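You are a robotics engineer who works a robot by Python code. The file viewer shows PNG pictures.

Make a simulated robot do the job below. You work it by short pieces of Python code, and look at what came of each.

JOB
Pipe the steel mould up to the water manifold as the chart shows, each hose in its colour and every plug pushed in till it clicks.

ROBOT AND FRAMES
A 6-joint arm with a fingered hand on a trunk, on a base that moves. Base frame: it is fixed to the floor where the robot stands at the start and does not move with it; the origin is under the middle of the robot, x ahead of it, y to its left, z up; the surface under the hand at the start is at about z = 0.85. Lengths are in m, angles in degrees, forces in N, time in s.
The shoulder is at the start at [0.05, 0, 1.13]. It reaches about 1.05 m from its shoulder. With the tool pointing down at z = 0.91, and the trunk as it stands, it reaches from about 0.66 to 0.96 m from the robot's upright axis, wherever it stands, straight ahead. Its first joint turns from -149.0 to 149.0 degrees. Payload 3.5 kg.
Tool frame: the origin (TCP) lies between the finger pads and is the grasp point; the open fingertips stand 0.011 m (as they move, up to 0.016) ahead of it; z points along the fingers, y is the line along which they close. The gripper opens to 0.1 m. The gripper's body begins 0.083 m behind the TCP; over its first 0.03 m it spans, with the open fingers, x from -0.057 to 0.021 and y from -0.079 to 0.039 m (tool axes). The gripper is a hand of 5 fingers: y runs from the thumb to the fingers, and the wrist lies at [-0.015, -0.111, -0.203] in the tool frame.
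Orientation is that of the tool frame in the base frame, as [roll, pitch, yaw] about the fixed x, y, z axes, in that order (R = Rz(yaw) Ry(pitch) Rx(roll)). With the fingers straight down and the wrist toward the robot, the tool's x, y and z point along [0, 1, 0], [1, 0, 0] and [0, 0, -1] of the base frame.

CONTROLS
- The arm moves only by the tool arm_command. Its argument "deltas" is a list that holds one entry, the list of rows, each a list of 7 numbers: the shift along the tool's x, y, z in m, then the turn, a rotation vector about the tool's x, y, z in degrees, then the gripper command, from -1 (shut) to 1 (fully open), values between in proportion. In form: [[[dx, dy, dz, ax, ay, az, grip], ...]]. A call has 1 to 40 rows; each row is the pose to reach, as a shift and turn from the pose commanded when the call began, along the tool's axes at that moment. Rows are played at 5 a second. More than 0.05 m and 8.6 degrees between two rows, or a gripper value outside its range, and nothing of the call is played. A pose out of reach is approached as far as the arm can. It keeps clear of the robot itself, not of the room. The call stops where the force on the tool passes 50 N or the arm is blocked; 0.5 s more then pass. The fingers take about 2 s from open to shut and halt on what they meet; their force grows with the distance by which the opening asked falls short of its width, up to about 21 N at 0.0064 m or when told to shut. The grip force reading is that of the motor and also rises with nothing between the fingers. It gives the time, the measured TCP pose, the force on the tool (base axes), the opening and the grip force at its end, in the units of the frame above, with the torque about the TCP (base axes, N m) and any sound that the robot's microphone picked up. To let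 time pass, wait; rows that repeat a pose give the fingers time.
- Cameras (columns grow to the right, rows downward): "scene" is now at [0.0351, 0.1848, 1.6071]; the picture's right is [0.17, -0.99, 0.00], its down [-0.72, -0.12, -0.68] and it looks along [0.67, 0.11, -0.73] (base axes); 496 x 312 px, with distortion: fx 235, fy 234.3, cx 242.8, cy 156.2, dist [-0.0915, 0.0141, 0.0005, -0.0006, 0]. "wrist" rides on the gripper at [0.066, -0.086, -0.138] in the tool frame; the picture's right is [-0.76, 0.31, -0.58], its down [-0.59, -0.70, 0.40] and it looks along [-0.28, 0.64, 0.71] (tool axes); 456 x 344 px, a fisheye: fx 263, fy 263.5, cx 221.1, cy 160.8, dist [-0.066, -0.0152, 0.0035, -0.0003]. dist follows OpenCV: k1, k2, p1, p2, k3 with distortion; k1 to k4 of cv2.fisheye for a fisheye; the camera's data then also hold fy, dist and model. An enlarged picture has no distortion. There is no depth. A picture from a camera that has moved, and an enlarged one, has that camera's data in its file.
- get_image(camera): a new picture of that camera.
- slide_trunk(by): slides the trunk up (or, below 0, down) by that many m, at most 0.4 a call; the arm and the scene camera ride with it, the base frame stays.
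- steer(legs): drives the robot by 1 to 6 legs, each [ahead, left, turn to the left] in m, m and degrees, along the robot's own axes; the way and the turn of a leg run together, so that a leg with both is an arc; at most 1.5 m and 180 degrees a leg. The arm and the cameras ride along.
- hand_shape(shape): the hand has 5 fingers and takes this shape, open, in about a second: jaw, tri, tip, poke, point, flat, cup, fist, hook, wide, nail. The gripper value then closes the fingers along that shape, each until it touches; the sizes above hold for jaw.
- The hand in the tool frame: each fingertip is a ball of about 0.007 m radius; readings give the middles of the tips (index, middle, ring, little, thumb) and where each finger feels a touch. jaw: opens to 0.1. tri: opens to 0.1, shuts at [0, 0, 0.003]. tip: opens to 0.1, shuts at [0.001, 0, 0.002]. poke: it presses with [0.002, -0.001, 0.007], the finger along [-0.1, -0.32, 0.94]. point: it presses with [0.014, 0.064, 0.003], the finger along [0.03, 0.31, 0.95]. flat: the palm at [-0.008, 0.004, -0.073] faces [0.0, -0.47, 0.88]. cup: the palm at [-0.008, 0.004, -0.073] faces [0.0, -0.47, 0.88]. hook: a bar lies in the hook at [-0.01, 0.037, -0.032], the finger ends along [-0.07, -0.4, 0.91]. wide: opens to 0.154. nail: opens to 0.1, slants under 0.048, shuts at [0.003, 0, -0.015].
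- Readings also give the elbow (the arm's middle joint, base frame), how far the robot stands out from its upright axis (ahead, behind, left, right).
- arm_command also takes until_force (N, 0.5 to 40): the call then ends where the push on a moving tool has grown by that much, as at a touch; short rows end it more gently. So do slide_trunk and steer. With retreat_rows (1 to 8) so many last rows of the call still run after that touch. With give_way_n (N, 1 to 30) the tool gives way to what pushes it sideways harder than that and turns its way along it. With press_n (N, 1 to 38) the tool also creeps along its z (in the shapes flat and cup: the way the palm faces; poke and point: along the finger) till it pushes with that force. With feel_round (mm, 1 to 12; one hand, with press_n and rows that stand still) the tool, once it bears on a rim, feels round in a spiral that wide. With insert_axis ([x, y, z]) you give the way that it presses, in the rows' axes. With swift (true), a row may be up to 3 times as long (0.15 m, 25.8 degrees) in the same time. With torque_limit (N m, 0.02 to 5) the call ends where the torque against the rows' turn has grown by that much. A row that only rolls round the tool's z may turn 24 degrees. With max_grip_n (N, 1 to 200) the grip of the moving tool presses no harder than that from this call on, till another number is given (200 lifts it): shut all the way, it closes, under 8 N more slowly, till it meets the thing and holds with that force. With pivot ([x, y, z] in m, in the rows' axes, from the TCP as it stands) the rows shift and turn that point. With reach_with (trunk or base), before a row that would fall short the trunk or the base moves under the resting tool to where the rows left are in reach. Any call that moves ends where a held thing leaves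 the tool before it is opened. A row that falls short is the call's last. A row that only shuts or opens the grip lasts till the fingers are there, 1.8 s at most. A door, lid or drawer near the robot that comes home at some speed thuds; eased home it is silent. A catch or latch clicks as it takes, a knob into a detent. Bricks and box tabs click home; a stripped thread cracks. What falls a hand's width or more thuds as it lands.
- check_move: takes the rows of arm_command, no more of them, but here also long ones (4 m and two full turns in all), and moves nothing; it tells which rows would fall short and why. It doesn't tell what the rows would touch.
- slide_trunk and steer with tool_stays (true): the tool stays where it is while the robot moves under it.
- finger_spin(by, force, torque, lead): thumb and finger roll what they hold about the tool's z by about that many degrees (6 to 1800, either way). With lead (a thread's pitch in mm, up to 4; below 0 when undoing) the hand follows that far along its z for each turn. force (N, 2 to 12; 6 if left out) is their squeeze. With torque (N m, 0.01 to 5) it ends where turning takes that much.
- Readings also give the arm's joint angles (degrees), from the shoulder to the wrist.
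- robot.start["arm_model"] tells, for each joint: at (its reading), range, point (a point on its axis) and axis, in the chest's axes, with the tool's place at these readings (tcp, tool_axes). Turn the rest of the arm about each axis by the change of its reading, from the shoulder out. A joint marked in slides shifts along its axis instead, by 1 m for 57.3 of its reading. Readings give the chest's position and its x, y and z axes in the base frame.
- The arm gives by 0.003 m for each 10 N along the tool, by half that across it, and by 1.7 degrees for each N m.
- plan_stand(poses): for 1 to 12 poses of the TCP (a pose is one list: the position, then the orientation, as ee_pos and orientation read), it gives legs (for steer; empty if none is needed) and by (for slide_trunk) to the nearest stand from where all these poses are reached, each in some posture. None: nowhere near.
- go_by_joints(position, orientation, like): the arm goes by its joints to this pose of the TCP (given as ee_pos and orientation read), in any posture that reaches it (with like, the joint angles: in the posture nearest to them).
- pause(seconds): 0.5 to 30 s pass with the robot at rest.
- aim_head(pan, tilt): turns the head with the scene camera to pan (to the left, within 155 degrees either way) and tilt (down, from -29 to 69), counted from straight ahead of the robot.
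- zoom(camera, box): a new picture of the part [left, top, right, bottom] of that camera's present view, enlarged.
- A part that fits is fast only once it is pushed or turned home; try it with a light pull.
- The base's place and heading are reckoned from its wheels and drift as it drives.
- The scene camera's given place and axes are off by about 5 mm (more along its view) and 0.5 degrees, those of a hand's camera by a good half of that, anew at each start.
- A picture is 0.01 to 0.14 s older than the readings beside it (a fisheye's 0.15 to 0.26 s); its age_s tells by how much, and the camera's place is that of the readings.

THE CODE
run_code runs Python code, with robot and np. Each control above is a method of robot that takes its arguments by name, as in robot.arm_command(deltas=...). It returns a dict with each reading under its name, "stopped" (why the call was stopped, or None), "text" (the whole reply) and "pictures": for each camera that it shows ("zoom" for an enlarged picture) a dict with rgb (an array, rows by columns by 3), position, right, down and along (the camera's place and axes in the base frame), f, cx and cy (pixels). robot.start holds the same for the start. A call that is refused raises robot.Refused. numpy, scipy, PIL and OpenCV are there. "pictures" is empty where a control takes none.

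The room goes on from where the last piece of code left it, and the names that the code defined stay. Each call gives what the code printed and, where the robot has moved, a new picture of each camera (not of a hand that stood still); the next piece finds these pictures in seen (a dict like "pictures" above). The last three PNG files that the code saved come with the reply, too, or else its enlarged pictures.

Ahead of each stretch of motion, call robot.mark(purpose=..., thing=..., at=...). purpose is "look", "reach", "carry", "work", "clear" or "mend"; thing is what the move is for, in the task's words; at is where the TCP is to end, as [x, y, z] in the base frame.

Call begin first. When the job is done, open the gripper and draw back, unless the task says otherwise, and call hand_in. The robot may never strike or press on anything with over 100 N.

Request:
begin()

```text
The code runs in /workdir/runs/start0.
clock: 0.0
ee_pos: [0.7419, 0.0086, 1.288]
orientation: [179.9, 0.0, 90.0]
force: [-0.3, -0.1, -0.2]
torque: [0.0, 0.04, 0.02]
opening: 0.1
gripper_force: 0.0
shape: jaw
fingertips: [[0.006, 0.0551, -0.0003], [-0.0115, 0.0573, 0.0045], [-0.0282, 0.0568, -0.0004], [-0.0426, 0.0531, -0.0209], [0.0005, -0.0581, 0.0027]]
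joint angles: [0.7, 121.8, 0.0, 11.7, 0.5, -84.8, -0.6]
elbow: [0.5469, -0.008, 1.4378]
trunk travel left (down, up): [-0.625, 0.085]
robot x, y, heading: [-0.0017, 0.001, 0.2]
stands out: [0.813, 0.31, 0.31, 0.31]
chest position: [-0.0013, 0.0005, 1.1289]
chest axes: [[1.0, 0.0, 0.0005], [0.0, 1.0, -0.0007], [-0.0005, 0.0007, 1.0]]
head pan, tilt: [9.7, 46.9]
at 0 s; pictures: scene, wrist
```

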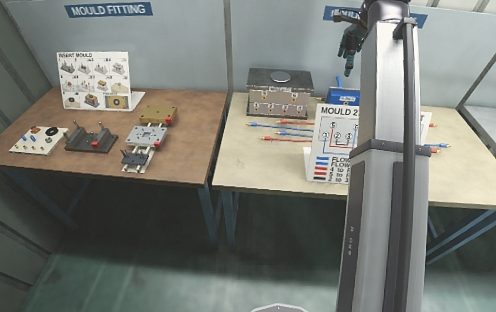

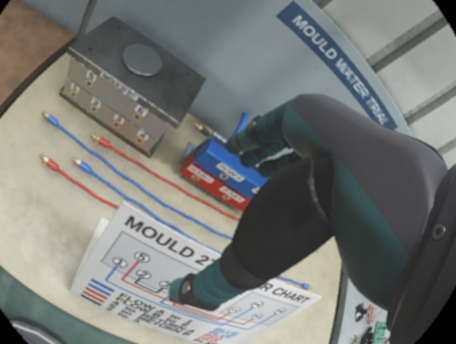

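```python
from PIL import Image
import cv2, os
print({k:(v if k!='pictures' else None) for k,v in robot.start.items()})
for k,p in robot.start['pictures'].items():
    print(k,{a:b for a,b in p.items() if a!='rgb'})
def sv(p,name,scale=1):
    im=Image.fromarray(p['rgb'])
    if scale!=1: im=im.resize((int(im.width*scale),int(im.height*scale)),Image.LANCZOS)
    im.save(name)
z1=robot.zoom(camera='scene',box=[230,55,360,190]); 
z2=robot.zoom(camera='wrist',box=[60,190,330,344]);
z3=robot.zoom(camera='wrist',box=[30,10,280,230]);
for z in (z1,z2,z3):
    p=z['pictures']['zoom']; print(p['rgb'].shape,{a:b for a,b in p.items() if a!='rgb'})
```

```text
{'stopped': None, 'text': 'clock: 0.0\nee_pos: [0.7419, 0.0086, 1.288]\norientation: [179.9, 0.0, 90.0]\nforce: [-0.3, -0.1, -0.2]\ntorque: [0.0, 0.04, 0.02]\nopening: 0.1\ngripper_force: 0.0\nshape: jaw\nfingertips: [[0.006, 0.0551, -0.0003], [-0.0115, 0.0573, 0.0045], [-0.0282, 0.0568, -0.0004], [-0.0426, 0.0531, -0.0209], [0.0005, -0.0581, 0.0027]]\njoint angles: [0.7, 121.8, 0.0, 11.7, 0.5, -84.8, -0.6]\nelbow: [0.5469, -0.008, 1.4378]\ntrunk travel left (down, up): [-0.625, 0.085]\nrobot x, y, heading: [-0.0017, 0.001, 0.2]\nstands out: [0.813, 0.31, 0.31, 0.31]\nchest position: [-0.0013, 0.0005, 1.1289]\nchest axes: [[1.0, 0.0, 0.0005], [0.0, 1.0, -0.0007], [-0.0005, 0.0007, 1.0]]\nhead pan, tilt: [9.7, 46.9]', 'clock': 0.0, 'ee_pos': [0.7419, 0.0086, 1.288], 'orientation': [179.9, 0.0, 90.0], 'force': [-0.3, -0.1, -0.2], 'torque': [0.0, 0.04, 0.02], 'opening': 0.1, 'gripper_force': 0.0, 'shape': 'jaw', 'fingertips': [[0.006, 0.0551, -0.0003], [-0.0115, 0.0573, 0.0045], [-0.0282, 0.0568, -0.0004], [-0.0426, 0.0531, -0.0209], [0.0005, -0.0581, 0.0027]], 'joint angles': [0.7, 121.8, 0.0, 11.7, 0.5, -84.8, -0.6], 'elbow':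 [0.5469, -0.008, 1.4378], 'trunk travel left (down, up)': [-0.625, 0.085], 'robot x, y, heading': [-0.0017, 0.001, 0.2], 'stands out': [0.813, 0.31, 0.31, 0.31], 'chest position': [-0.0013, 0.0005, 1.1289], 'chest axes': [[1.0, 0.0, 0.0005], [0.0, 1.0, -0.0007], [-0.0005, 0.0007, 1.0]], 'head pan, tilt': [9.7, 46.9], 'pictures': None, 'arm_model': {'at': [0.74, 121.84, 0.0, 11.72, 0.46, -84.82, -0.6], 'range': [[-147.0, 147.0], [38.0, 138.0], [0.0, 0.0], [0.0, 19.0], [-164.0, 164.0], [-115.0, 115.0], [-172.0, 172.0]], 'point': [[0.0505, -0.0007, -0.1297], [0.0506, -0.0007, 0.0003], [0.3565, -0.0048, 0.19], [0.5473, -0.0074, 0.3084], [0.5473, -0.0074, 0.3084], [0.6323, -0.0085, 0.3611], [0.6714, -0.0085, 0.3091]], 'axis': [[-0.0005, 0.0007, -1.0], [-0.013, -0.9999, -0.0006], [0.0, 0.0, 0.0], [0.8497, -0.0114, 0.5271], [0.8497, -0.0114, 0.5271], [-0.0088, -0.9999, -0.0074], [0.6017, 0.0006, -0.7987]], 'slides': [False, False, False, True, False, False, False], 'tcp': [0.7435, 0.0067, 0.1581], 'tool_axes': [[0.0004, 1.0, 0.0011], [1.0, -0.0004, -0.0001], [-0.0001, 0.0011, -1.0]]}}
scene {'position': array([0.0351, 0.1848, 1.6071]), 'right': array([ 1.677e-01, -9.858e-01,  7.000e-04]), 'down': array([-0.7199, -0.123 , -0.6831]), 'along': array([ 0.6735,  0.114 , -0.7304]), 'f': 235.0, 'cx': 242.8, 'cy': 156.2, 'fy': 234.3, 'dist': array([-0.0915,  0.0141,  0.0005, -0.0006,  0.    ]), 'model': 'radial', 'age_s': 0.038}
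wrist {'position': array([0.6564, 0.0743, 1.4266]), 'right': array([ 0.3071, -0.7569,  0.5769]), 'down': array([-0.702 , -0.5895, -0.3996]), 'along': array([ 0.6426, -0.2823, -0.7124]), 'f': 263.0, 'cx': 221.1, 'cy': 160.8, 'fy': 263.5, 'dist': array([-0.066 , -0.0152,  0.0035, -0.0003]), 'model': 'fisheye', 'age_s': 0.194}
(312, 496, 3) {'position': array([0.0351, 0.1848, 1.6071]), 'right': array([ 1.677e-01, -9.858e-01,  7.000e-04]), 'down': array([-0.7199, -0.123 , -0.6831]), 'along': array([ 0.6735,  0.114 , -0.7304]), 'f': 520.9, 'cx': 126.8, 'cy': 234.5, 'age_s': 0.038}
(456, 456, 3) {'position': array([0.6564, 0.0743, 1.4266]), 'right': array([ 0.3071, -0.7569,  0.5769]), 'down': array([-0.702 , -0.5895, -0.3996]), 'along': array([ 0.6426, -0.2823, -0.7124]), 'f': 279.1, 'cx': 291.0, 'cy': 46.8, 'age_s': 0.194}
(456, 456, 3) {'position': array([0.6564, 0.0743, 1.4266]), 'right': array([ 0.3071, -0.7569,  0.5769]), 'down': array([-0.702 , -0.5895, -0.3996]), 'along': array([ 0.6426, -0.2823, -0.7124]), 'f': 303.8, 'cx': 374.7, 'cy': 320.9, 'age_s': 0.194}
at 0 s; pictures: 002_zoom.png, 003_zoom.png, 004_zoom.png
```

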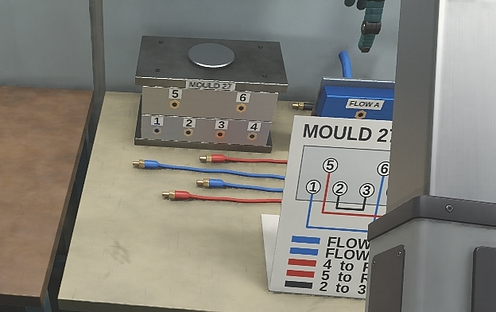

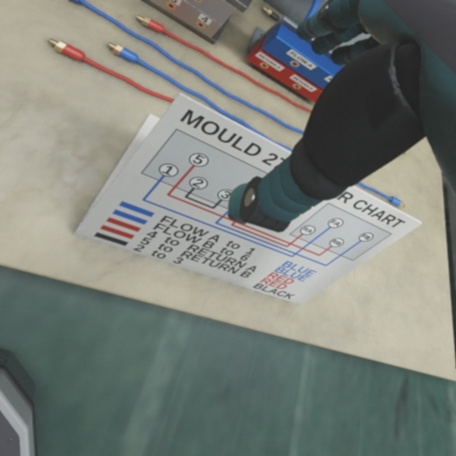

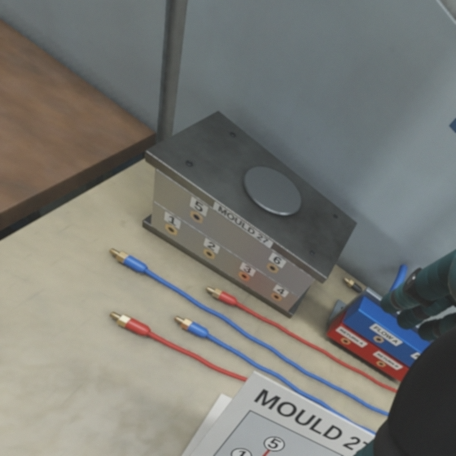

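```python
def Z(cam,box,name=None,scale=2):
    z=robot.zoom(camera=cam,box=box)['pictures']['zoom']
    if name: sv(z,name,scale)
    return z
a=Z('wrist',[70,245,250,344],'a.png')
b=Z('wrist',[190,230,330,344],'b.png')
c=Z('wrist',[170,100,290,220],'c.png')
```

```text
at 0 s; pictures: a.png, b.png, c.png
```

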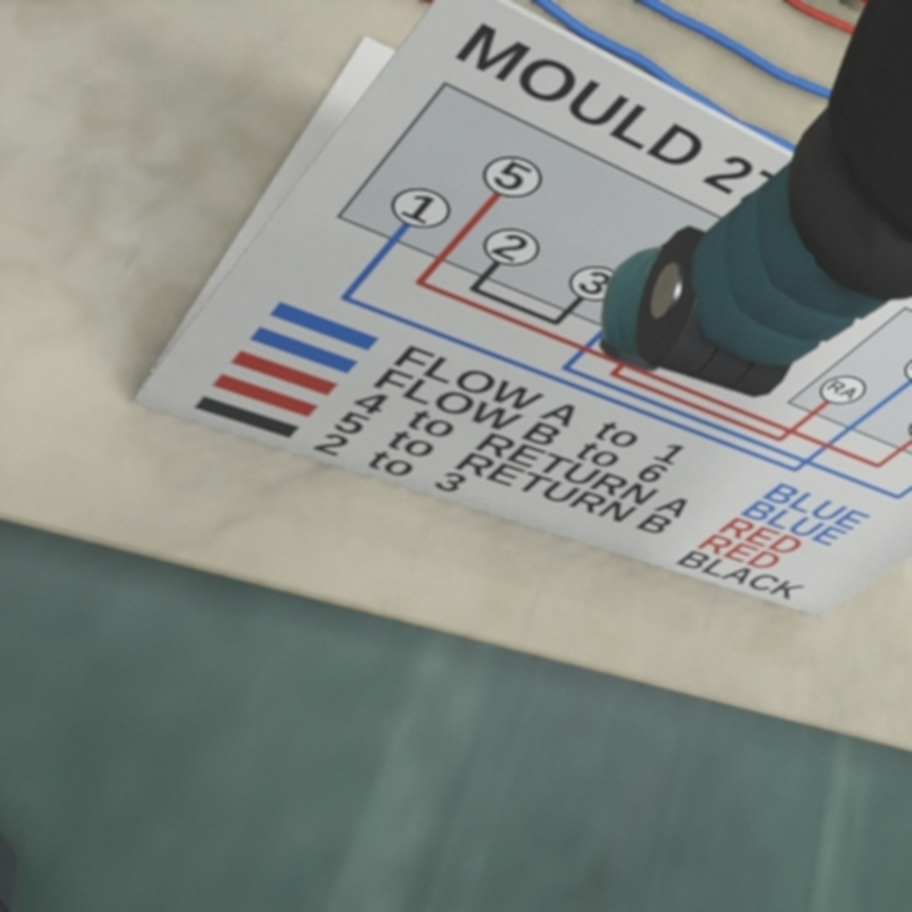

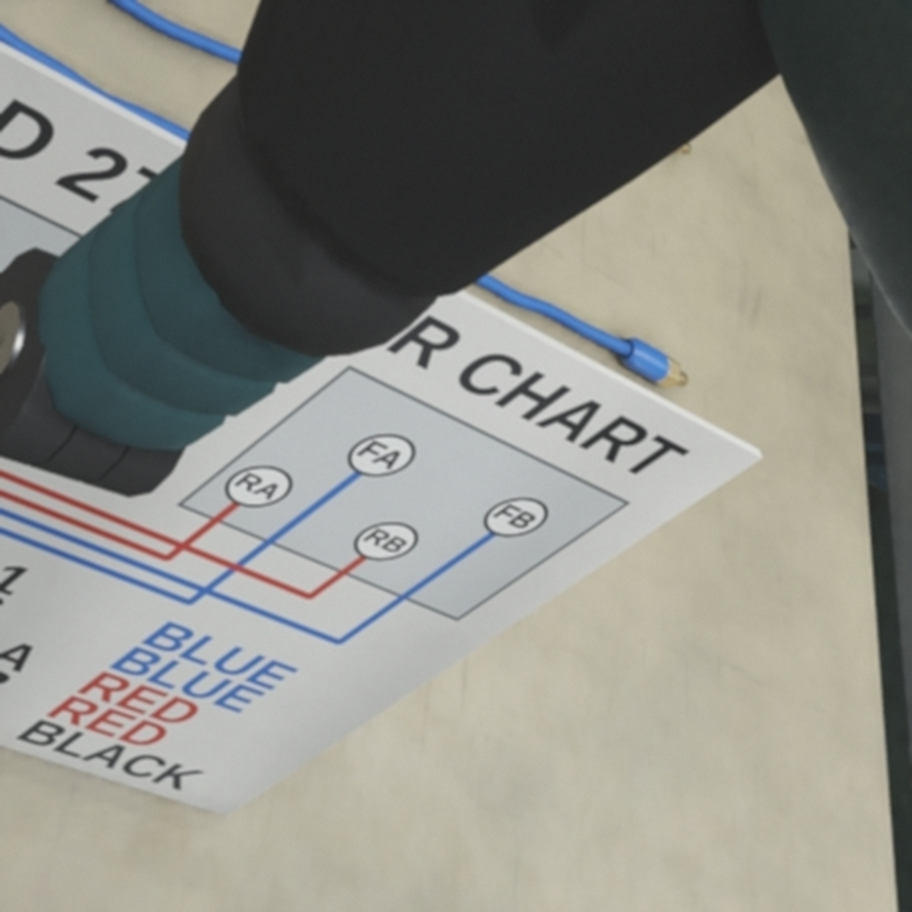

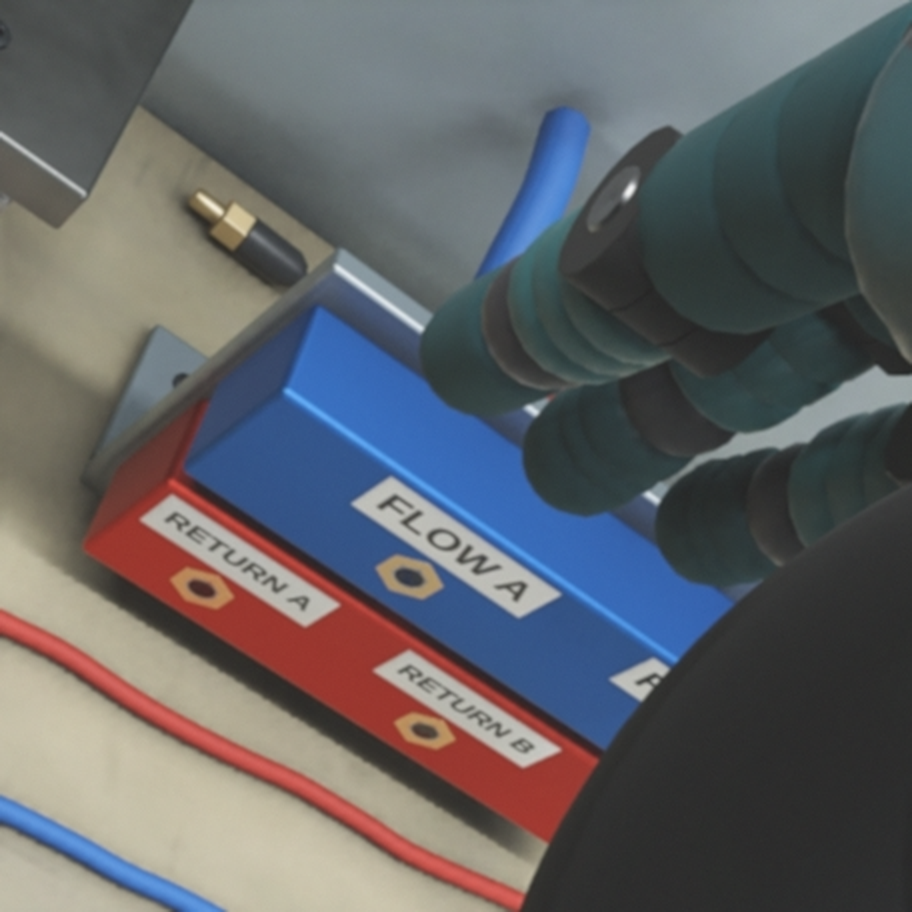

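```python
def ray(p,u,v,scale=1):
    u=(u+0.5)/scale-0.5 if scale!=1 else u; v=(v+0.5)/scale-0.5 if scale!=1 else v
    fy=p.get('fy',p['f'])
    if p.get('dist') is not None and 'model' in p:
        K=np.array([[p['f'],0,p['cx']],[0,fy,p['cy']],[0,0,1.]])
        pt=np.array([[[u,v]]],float)
        if p['model']=='fisheye': xy=cv2.fisheye.undistortPoints(pt,K,np.array(p['dist']))[0,0]
        else: xy=cv2.undistortPoints(pt,K,np.array(p['dist']))[0,0]
    else: xy=np.array([(u-p['cx'])/p['f'],(v-p['cy'])/fy])
    d=xy[0]*np.array(p['right'])+xy[1]*np.array(p['down'])+np.array(p['along'])
    return np.array(p['position']),d/np.linalg.norm(d)
def proj(p,X,scale=1):
    X=np.atleast_2d(X)-np.array(p['position'])
    c=np.stack([X@np.array(p['right']),X@np.array(p['down']),X@np.array(p['along'])],1)
    fy=p.get('fy',p['f'])
    K=np.array([[p['f'],0,p['cx']],[0,fy,p['cy']],[0,0,1.]])
    if p.get('dist') is not None and 'model' in p:
        if p['model']=='fisheye': uv=cv2.fisheye.projectPoints(c[None],np.zeros(3),np.zeros(3),K,np.array(p['dist']))[0][0]
        else: uv=cv2.projectPoints(c,np.zeros(3),np.zeros(3),K,np.array(p['dist']))[0][:,0]
    else: uv=np.stack([p['f']*c[:,0]/c[:,2]+p['cx'],fy*c[:,1]/c[:,2]+p['cy']],1)
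    return (uv+0.5)*scale-0.5 if scale!=1 else uv
def tri(rays):
    A=np.zeros((3,3));b=np.zeros(3)
    for o,d in rays:
        M=np.eye(3)-np.outer(d,d);A+=M;b+=M@o
    X=np.linalg.solve(A,b)
    return X,[round(float(np.linalg.norm(np.cross(X-o,d))),4) for o,d in rays]
def onz(r,z):
    o,d=r; return o+d*(z-o[2])/d[2]
def onplane(r,P,n):
    o,d=r; return o+d*((np.array(P)-o)@n)/(d@n)
s1=Z('scene',[245,68,325,128],'a.png')
w1=Z('wrist',[55,45,175,165],'b.png')
s2=Z('scene',[290,75,370,135],'c.png')
```

```text
at 0 s; pictures: a.png, b.png, c.png
```

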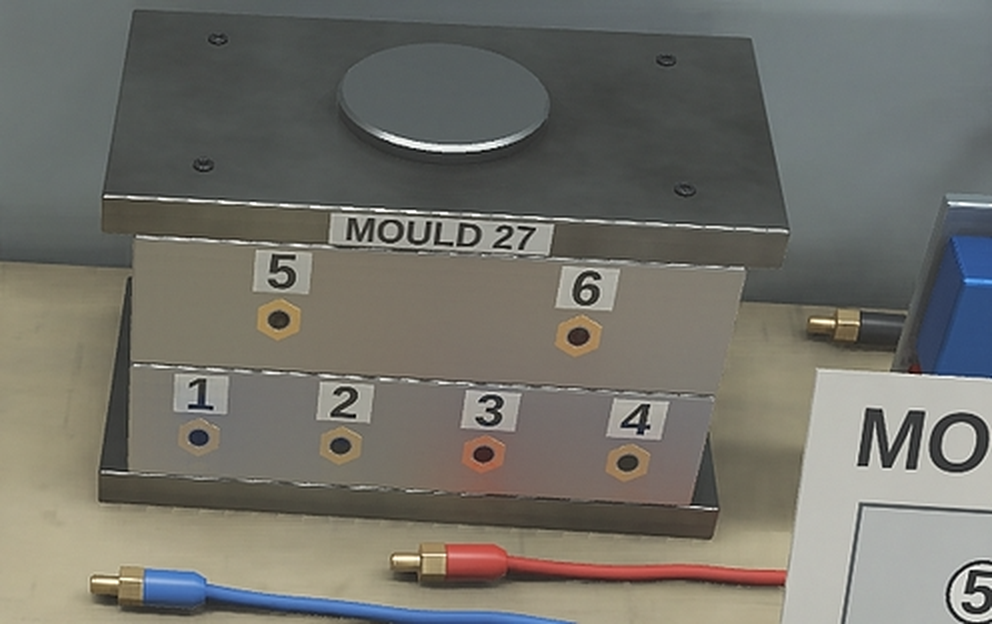

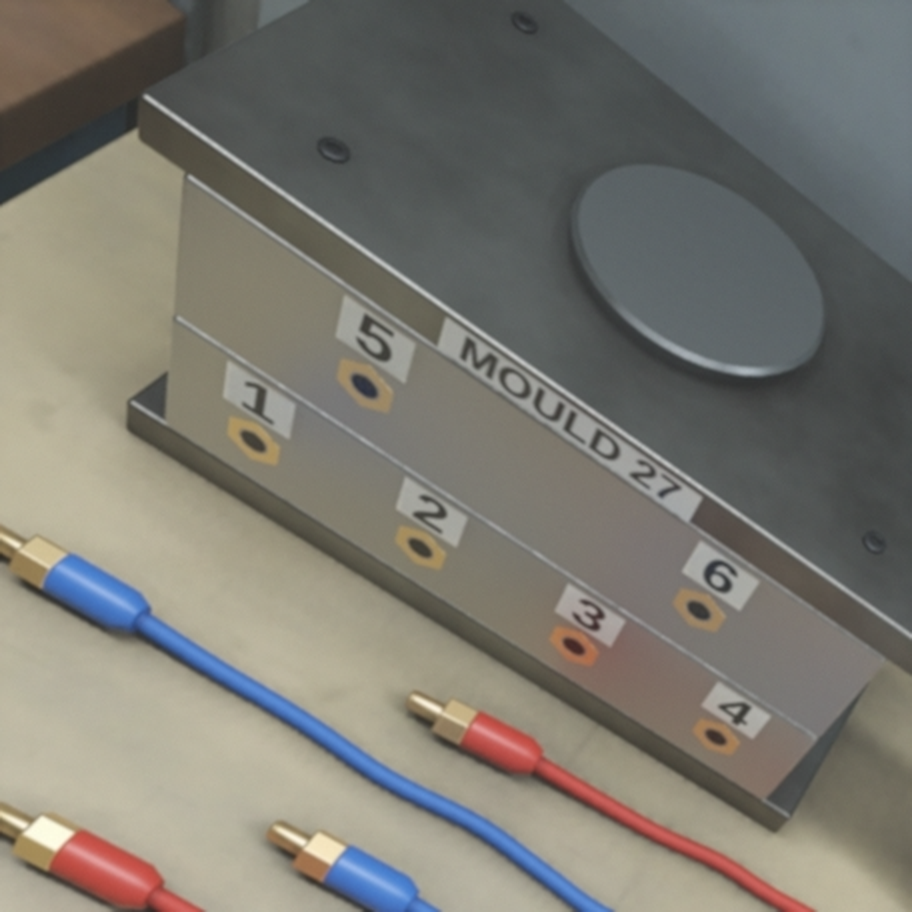

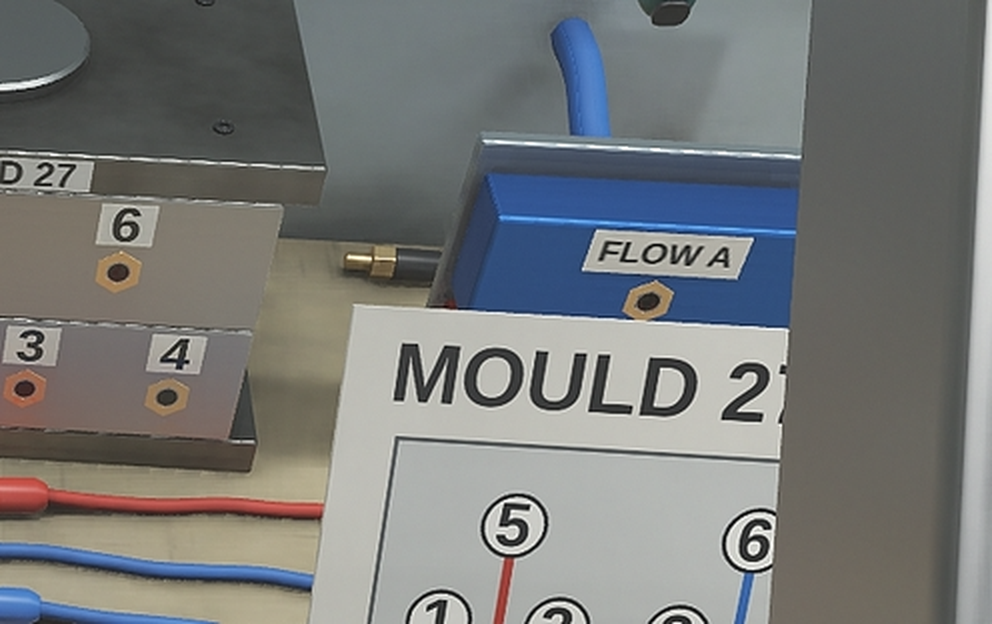

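```python
np.set_printoptions(precision=4,suppress=True,linewidth=150)
pts={'1':((199,437),(253,441)),'2':((340,446),(420,548)),'3':((484,454),(574,647)),'4':((628,463),(716,737)),'5':((279,320),(365,386)),'6':((579,336),(699,610)),
'topFL':((104,197),(146,96)),'baseFL_top':((100,471),(131,402)),'baseFR_bot':((713,538),(777,830)),'redtip':((392,562),(411,699)),'screwFL':((203,165),(333,150)),'screwFR':((685,190),(874,542)),'screwBL':((218,39),(524,22)),'redrear':((508,563),(540,765)),'bluerear':((207,594),(146,622))}
P={}
for k,(a_,b_) in pts.items():
    P[k],e=tri([ray(s1,*a_,2),ray(w1,*b_,2)]);print(k,P[k],e)
for k,(a_,b_) in {'FA':((648,301),(409,577)),'blacktip':((344,261),(194,197)),'blueTL':((499,216),(287,391)),'plateTL':((482,140),(337,262))}.items():
    P[k],e=tri([ray(s2,*a_,2),ray(c,*b_,2)]);print(k,P[k],e)
zs=z1['pictures']['zoom'];zw=z2['pictures']['zoom']
for k,(a_,b_) in {'chartTL':((294,116),(180,94)),'chartBL':((269,291),(76,233)),'footL':((262,215),(151,115)),'red2tip':((161,195),(49,43)),'blue2tip':((196,183),(108,45))}.items():
    P[k],e=tri([ray(zs,*a_),ray(zw,*b_)]);print(k,P[k],e)
```

```text
1 [0.9888 0.2804 0.9233] [0.0011, 0.0011]
2 [0.9924 0.2121 0.9241] [0.0019, 0.0019]
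3 [0.9953 0.1435 0.9262] [0.003, 0.003]
4 [1.0007 0.0758 0.9254] [0.0044, 0.0044]
5 [0.9883 0.2455 0.9938] [0.001, 0.001]
6 [0.9936 0.1097 0.9978] [0.0035, 0.0035]
topFL [0.9871 0.3278 1.0486] [0.0009, 0.0009]
baseFL_top [0.9896 0.3289 0.8954] [0.0002, 0.0002]
baseFR_bot [1.0105 0.0273 0.8786] [0.0057, 0.0057]
redtip [0.9554 0.1808 0.8859] [0.0027, 0.0027]
screwFL [1.0127 0.2861 1.0544] [0.0007, 0.0007]
screwFR [1.0169 0.0739 1.0625] [0.0037, 0.0037]
screwBL [1.1226 0.2926 1.0592] [0.0016, 0.0016]
redrear [0.9632 0.1259 0.8868] [0.0036, 0.0036]
bluerear [0.9229 0.2667 0.8799] [0.0019, 0.0019]
FA [ 1.0216 -0.131   0.9873] [0.0076, 0.0076]
blacktip [ 1.1787 -0.0222  0.8992] [0.005, 0.005]
blueTL [ 1.0097 -0.0516  1.033 ] [0.0061, 0.0061]
plateTL [ 1.0457 -0.0425  1.0499] [0.0062, 0.0062]
chartTL [0.7727 0.0456 1.1319] [0.0051, 0.0051]
chartBL [0.6308 0.033  0.8605] [0.0046, 0.0046]
footL [0.8165 0.0457 0.868 ] [0.005, 0.005]
red2tip [0.8325 0.2484 0.8753] [0.0004, 0.0004]
blue2tip [0.8803 0.1817 0.878 ] [0.0024, 0.0024]
at 0 s; pictures: none, as the robot has not moved
```

```python
S0=robot.start['pictures']['scene'];W0=robot.start['pictures']['wrist']
sv(S0,'a.png',3)
d=Z('scene',[400,90,496,200],'b.png')
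sv(W0,'c.png',3)
for k,uv in {'bluetipR':(686,378),'bluerearR':(625,350),'brass':(688,148),'edge1':(850,230),'edge2':(895,900)}.items():
    print(k,onz(ray(b,*uv,2),0.87))
print('chartTR',onz(ray(b,763,455,2),1.125),'chartBR',onz(ray(b,228,812,2),0.86))
print('front edge',onz(ray(a,0,520,2),0.86),onz(ray(a,911,750,2),0.86))
```

```text
bluetipR [ 0.9476 -0.656   0.87  ]
bluerearR [ 0.9403 -0.5971  0.87  ]
brass [ 1.0992 -0.6474  0.87  ]
edge1 [ 1.1307 -0.8422  0.87  ]
edge2 [ 0.7445 -0.8602  0.87  ]
chartTR [ 0.8059 -0.3644  1.125 ] chartBR [ 0.6599 -0.3802  0.86  ]
front edge [0.5797 0.056  0.86  ] [ 0.6172 -0.4717  0.86  ]
at 0 s; pictures: a.png, b.png, c.png
```

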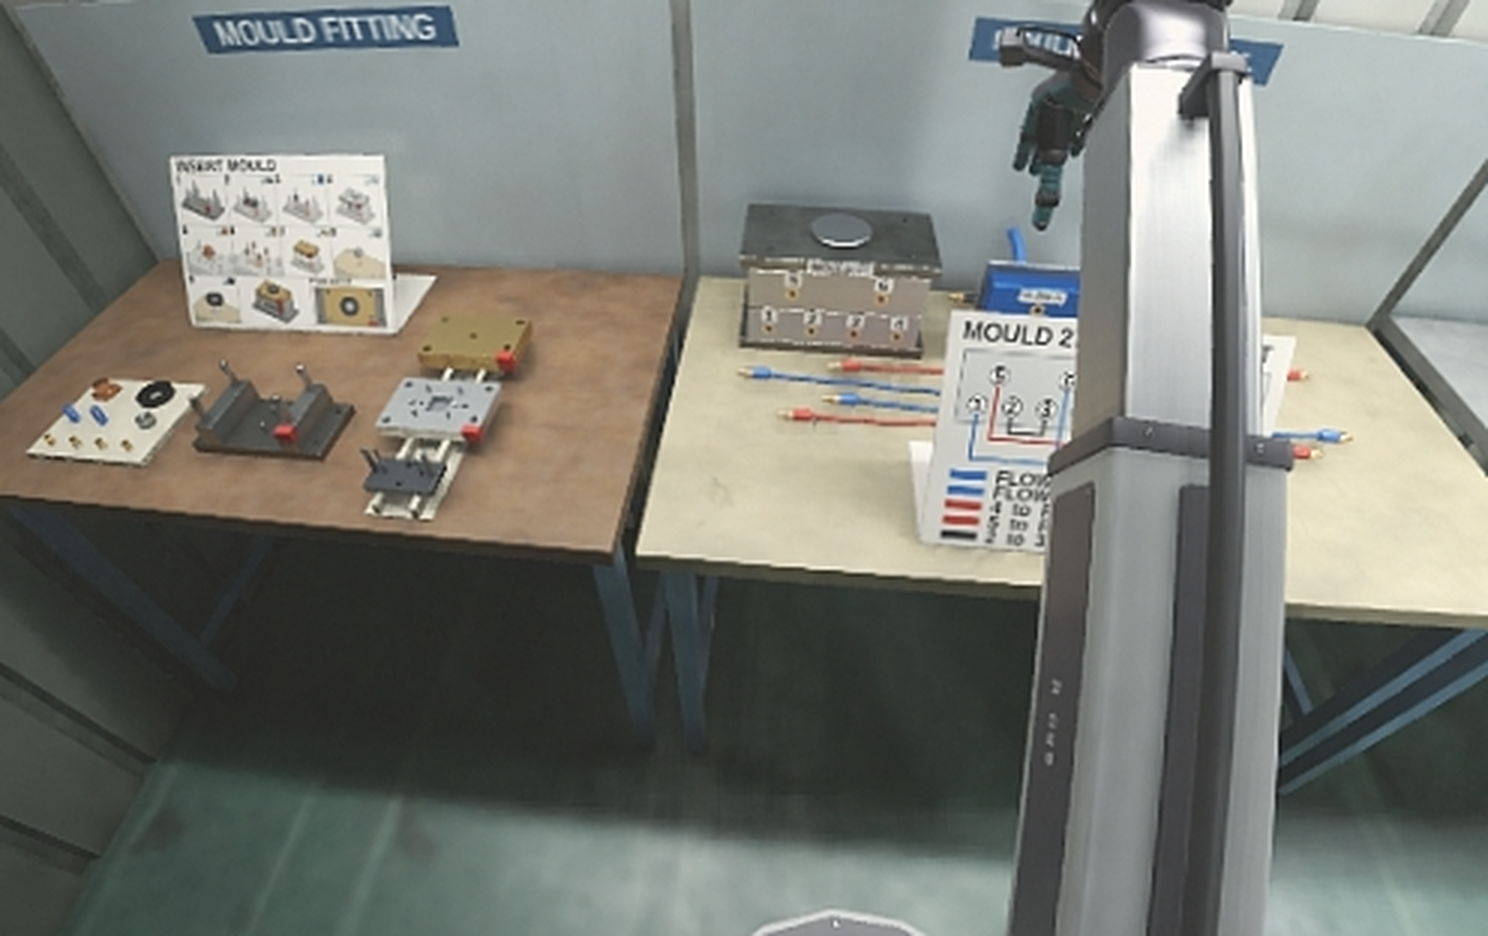

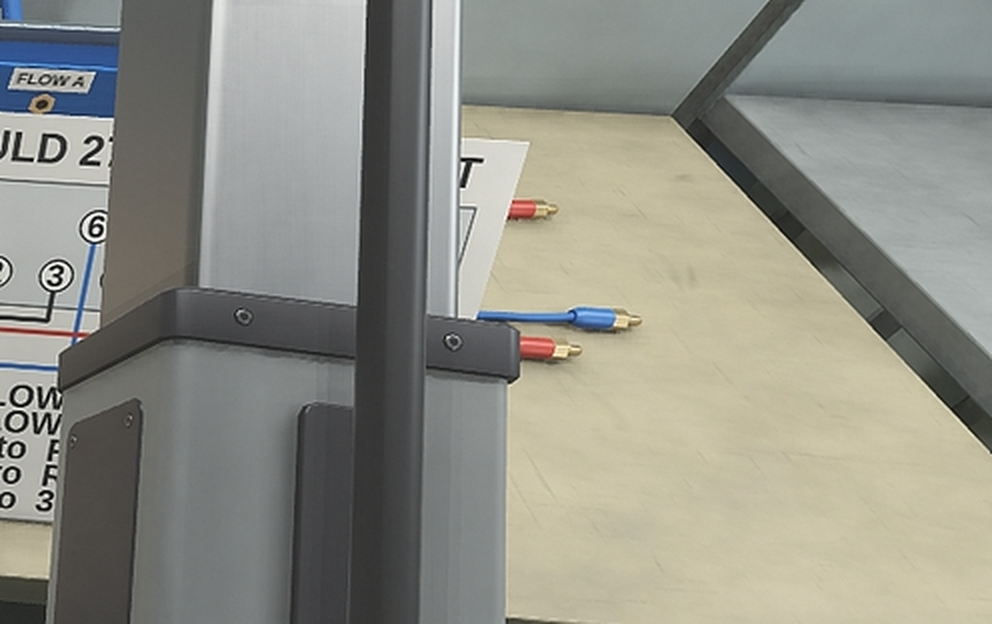

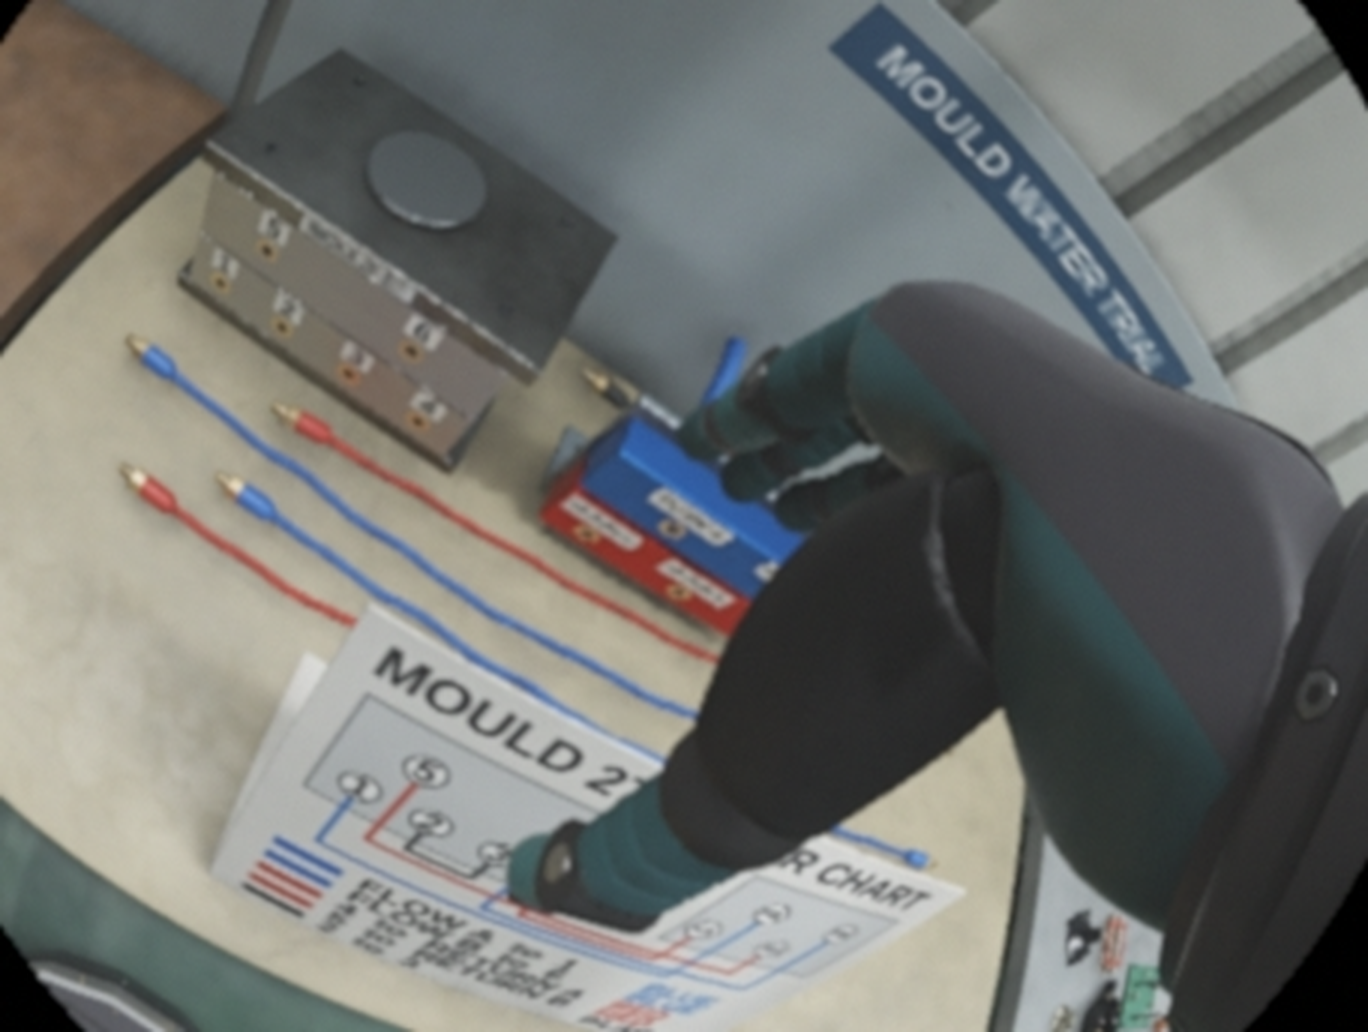

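```python
from scipy.spatial.transform import Rotation as Rot
from scipy.optimize import least_squares
def RT(r): return Rot.from_euler('xyz',r['orientation'],degrees=True).as_matrix(),np.array(r['ee_pos'])
R0,p0=RT(robot.start)
tips=np.array(robot.start['fingertips'])@R0.T+p0
h1=Z('wrist',[160,110,290,240]); h2=Z('wrist',[150,240,250,330]); h3=Z('scene',[320,0,400,85])
def draw(p,X,name,scale=2,r=4,rad=None):
    im=cv2.resize(p['rgb'],None,fx=scale,fy=scale,interpolation=cv2.INTER_CUBIC).copy()
    X=np.atleast_2d(X)
    for x,uv in zip(X,proj(p,X,scale)):
        if np.all(np.abs(uv)<1e4):
            rr=r if rad is None else rad*p['f']*scale/((x-p['position'])@p['along'])
            cv2.circle(im,(int(round(uv[0]*16)),int(round(uv[1]*16))),int(abs(rr)*16),(255,255,0),1,cv2.LINE_AA,4)
    Image.fromarray(im).save(name)
draw(h1,tips,'a.png',rad=0.007);draw(h2,tips,'b.png',rad=0.007);draw(h3,np.vstack([tips,W0['position']]),'c.png',rad=0.007)
for k,(a_,b_) in {'blueRtip':((641,321),(686,378)),'blueRrear':((572,317),(625,350)),'redRtip':((558,210),(690,149)),'chartTR':((529,142),(763,455))}.items():
    P[k],e=tri([ray(d,*a_,2),ray(b,*b_,2)]);print(k,P[k],e)
```

```text
blueRtip [ 0.958  -0.6848  0.8583] [0.0082, 0.0082]
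blueRrear [ 0.949  -0.6213  0.8614] [0.0089, 0.0089]
redRtip [ 1.1139 -0.6763  0.86  ] [0.0084, 0.0084]
chartTR [ 0.8129 -0.386   1.1194] [0.0077, 0.0077]
at 0 s; pictures: a.png, b.png, c.png
```

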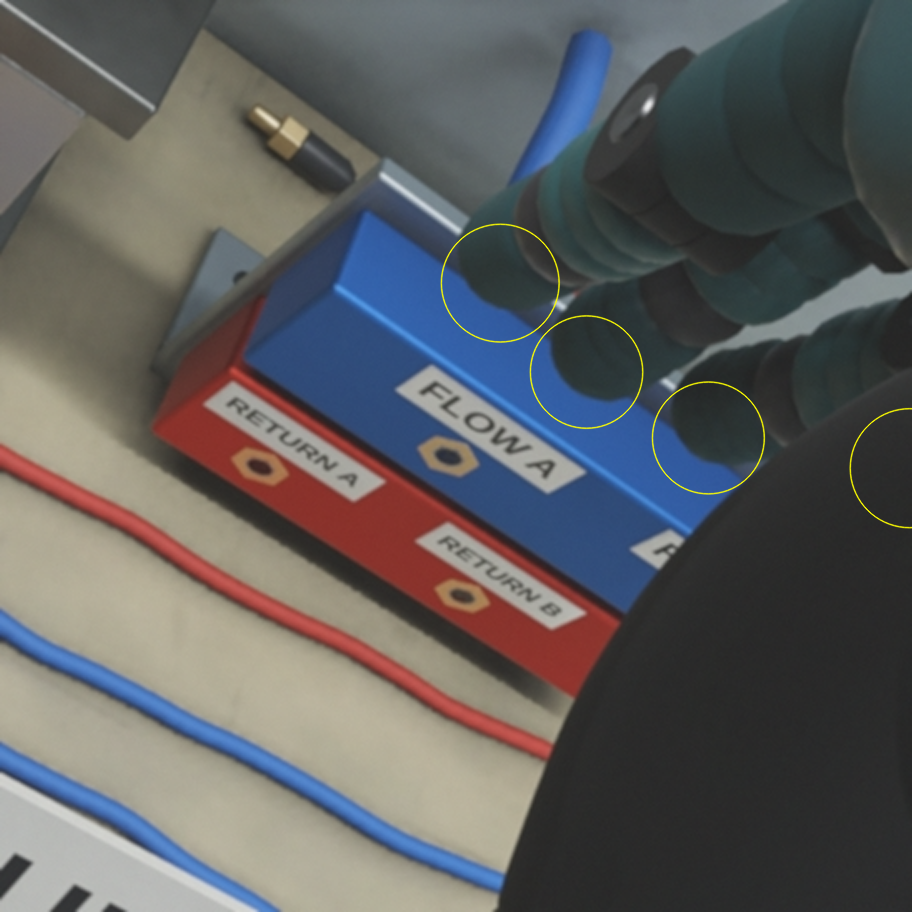

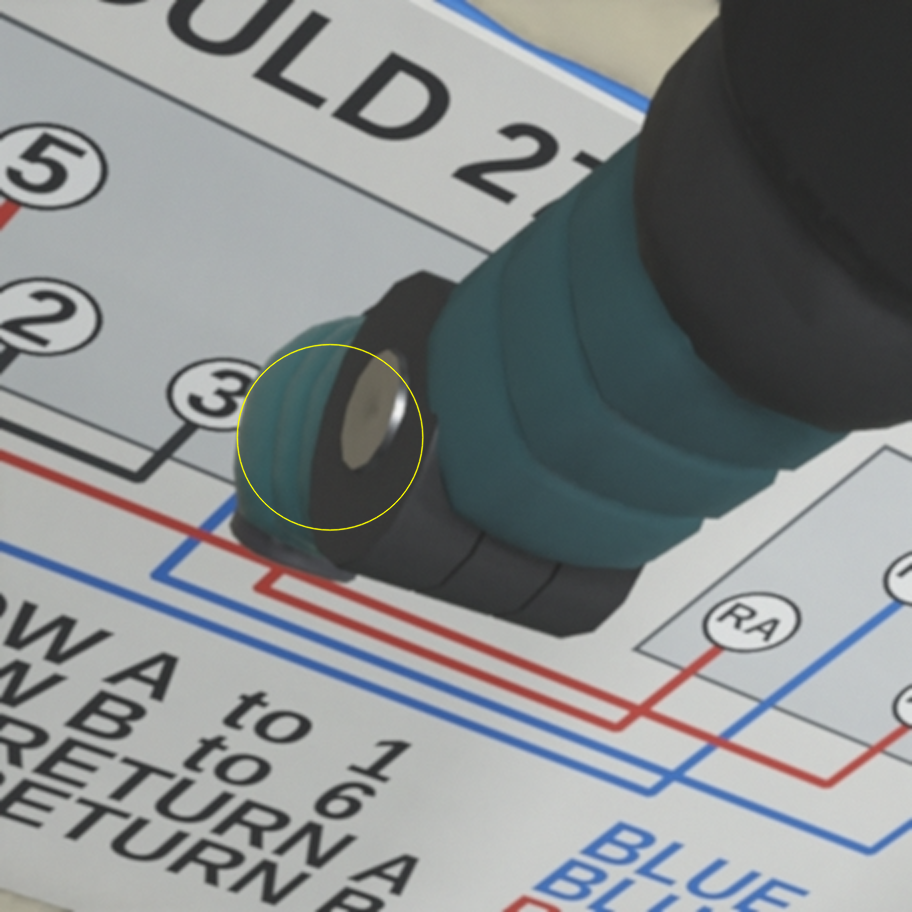

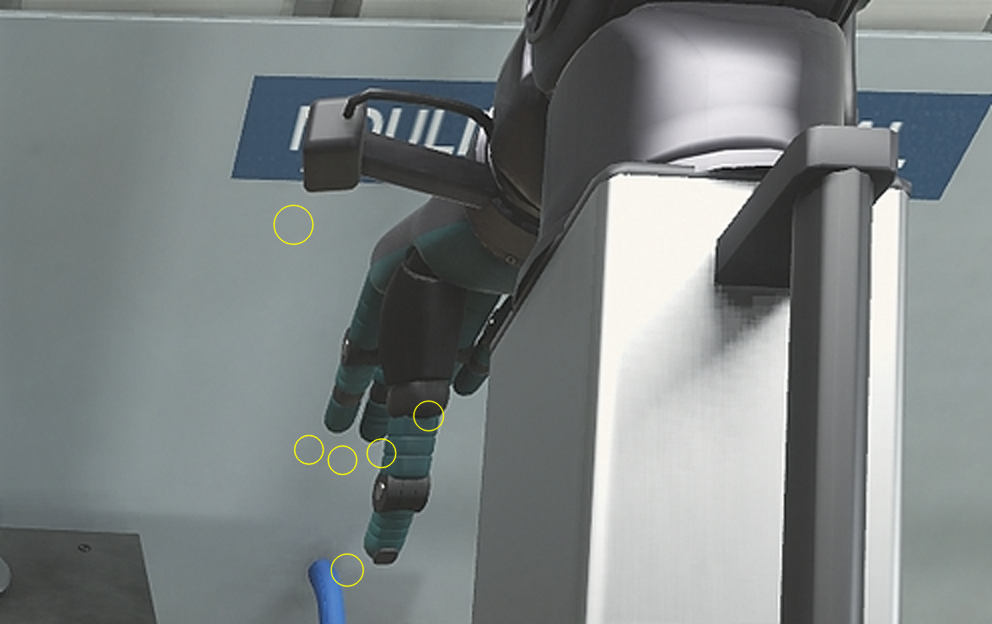

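```python
# observations: (cam, picture, uv(scale1), point name)
OBS=[]
def u1(uv,s): return (np.array(uv,float)+0.5)/s-0.5
def ob(cam,p,name,uv,s=2,w=1.0): OBS.append((cam,{k:v for k,v in p.items() if k!='rgb'},name,u1(uv,s),w))
for k,(a_,b_) in pts.items(): ob('s',s1,k,a_); ob('w',w1,k,b_)
for k,(a_,b_) in {'FA':((648,301),(409,577)),'blacktip':((344,261),(194,197)),'blueTL':((499,216),(287,391))}.items(): ob('s',s2,k,a_); ob('w',c,k,b_)
for k,(a_,b_) in {'chartTL':((294,116),(180,94)),'chartBL':((269,291),(76,233)),'footL':((262,215),(151,115)),'red2tip':((161,195),(49,43)),'blue2tip':((196,183),(108,45))}.items(): ob('s',zs,k,a_,1,0.4); ob('w',zw,k,b_,1,0.4)
for k,(a_,b_) in {'blueRtip':((641,321),(686,378)),'blueRrear':((572,317),(625,350)),'redRtip':((558,210),(690,149)),'chartTR':((529,142),(763,455))}.items(): ob('s',d,k,a_,2,.6); ob('w',b,k,b_,2,.6)
FIX={f'tip{i}':tips[i] for i in range(5)}
for i,uv in {0:(340,417),1:(375,427),3:(468,380),4:(383,545)}.items(): ob('s',h3,f'tip{i}',uv,2,0.4)
for i,uv in {0:(513,258),1:(605,348),2:(725,412)}.items(): ob('w',h1,f'tip{i}',uv,2,0.08)
def corr(p,x):
    # x: rotvec (cam axes), shift (cam axes)
    C=np.stack([p['right'],p['down'],p['along']],1)
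    q=dict(p); C2=C@Rot.from_rotvec(x[:3]).as_matrix()
    q['right'],q['down'],q['along']=C2.T; q['position']=p['position']+C@x[3:6]
    return q
CAL={'s':np.zeros(6),'w':np.zeros(6)}
def BA():
    names=sorted({o[2] for o in OBS if o[2] not in FIX})
    for n in names:
        if n not in P: P[n]=tri([ray(corr(o[1],CAL[o[0]]),*o[3]) for o in OBS if o[2]==n])[0]
    x0=np.concatenate([CAL['s'],CAL['w']]+[P[n] for n in names])
    def f(x):
        cal={'s':x[:6],'w':x[6:12]};PP=dict(FIX);PP.update({n:x[12+3*i:15+3*i] for i,n in enumerate(names)})
        r=[x[:3]/np.radians(.6),x[3:6]/np.array([.005,.005,.008]),x[6:9]/np.radians(.35),x[9:12]/.003]
        for cam,p,n,uv,w in OBS:
            r.append((proj(corr(p,cal[cam]),PP[n])[0]-uv)*w/0.7)
        return np.concatenate(r)
    s=least_squares(f,x0,x_scale=0.001)
    CAL['s'],CAL['w']=s.x[:6],s.x[6:12]
    for i,n in enumerate(names): P[n]=s.x[12+3*i:15+3*i]
    print('cost',s.cost,len(s.fun),'scene',np.degrees(s.x[:3]),s.x[3:6],'wrist',np.degrees(s.x[6:9]),s.x[9:12])
    return s,names
s,names=BA()
for n in names: print(n,P[n])
print(s.fun[12:].reshape(-1,2).round(1).tolist())
```

```text
cost 9.089756660700738 134 scene [-0.5098 -0.3618  0.0246] [-0.0047  0.0013  0.0113] wrist [-0.1158 -0.3835 -0.0729] [-0.001   0.0023  0.0016]
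1 [1.0008 0.2929 0.895 ]
2 [1.0066 0.2228 0.8938]
3 [1.0109 0.1519 0.8946]
4 [1.0168 0.0817 0.8936]
5 [1.0039 0.2576 0.9648]
6 [1.0138 0.1167 0.9649]
FA [ 1.0313 -0.1292  0.9645]
baseFL_top [0.9998 0.3422 0.8683]
baseFR_bot [1.0243 0.032  0.8478]
blacktip [ 1.212  -0.0211  0.8565]
blue2tip [0.8854 0.1903 0.8536]
blueRrear [ 0.9421 -0.6062  0.8552]
blueRtip [ 0.9501 -0.6673  0.8533]
blueTL [ 1.0276 -0.0509  1.0044]
bluerear [0.9296 0.2778 0.8546]
chartBL [0.6271 0.0385 0.8483]
chartTL [0.7772 0.0499 1.113 ]
chartTR [ 0.807  -0.3721  1.1143]
footL [0.8179 0.0513 0.8479]
red2tip [0.8348 0.2574 0.8534]
redRtip [ 1.1029 -0.6573  0.8548]
redrear [0.9743 0.1336 0.8576]
redtip [0.9656 0.1901 0.8575]
screwBL [1.1513 0.3086 1.027 ]
screwFL [1.031  0.3    1.0264]
screwFR [1.0472 0.0788 1.0256]
topFL [1.0007 0.342  1.0236]
[[-0.1, -0.1], [0.0, 0.1], [0.0, 0.0], [-0.0, -0.0], [0.1, 0.0], [-0.0, -0.1], [-0.2, -0.1], [0.1, 0.2], [-0.2, -0.2], [0.0, 0.2], [-0.3, -0.2], [0.1, 0.3], [-0.2, -0.2], [-0.0, 0.2], [0.5, 0.5], [-0.1, -0.5], [-0.9, -0.3], [0.6, 0.7], [0.2, 0.1], [-0.1, -0.2], [0.0, 0.0], [-0.0, -0.0], [-0.3, -0.2], [0.1, 0.2], [-0.1, -0.1], [-0.0, 0.1], [0.0, 0.0], [-0.0, -0.0], [-0.1, -0.1], [0.0, 0.1], [-0.3, 0.0], [0.2, 0.1], [0.6, 0.2], [-0.3, -0.4], [1.0, 0.1], [-0.6, -0.4], [0.1, 0.0], [-0.1, -0.1], [0.4, 0.1], [-0.2, -0.2], [0.1, 0.0], [-0.0, -0.1], [0.6, 0.4], [-0.2, -0.5], [0.2, 0.1], [-0.1, -0.2], [0.0, -0.0], [-0.0, 0.0], [-0.3, 0.2], [0.3, -0.0], [0.1, -0.1], [-0.1, 0.0], [0.2, -0.2], [-0.2, 0.0], [0.3, 0.5], [0.1, 0.7], [-0.9, 0.9], [-0.2, -1.2], [0.4, 0.0], [0.1, 0.1], [0.3, 0.2]]
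at 0 s; pictures: none, as the robot has not moved
```

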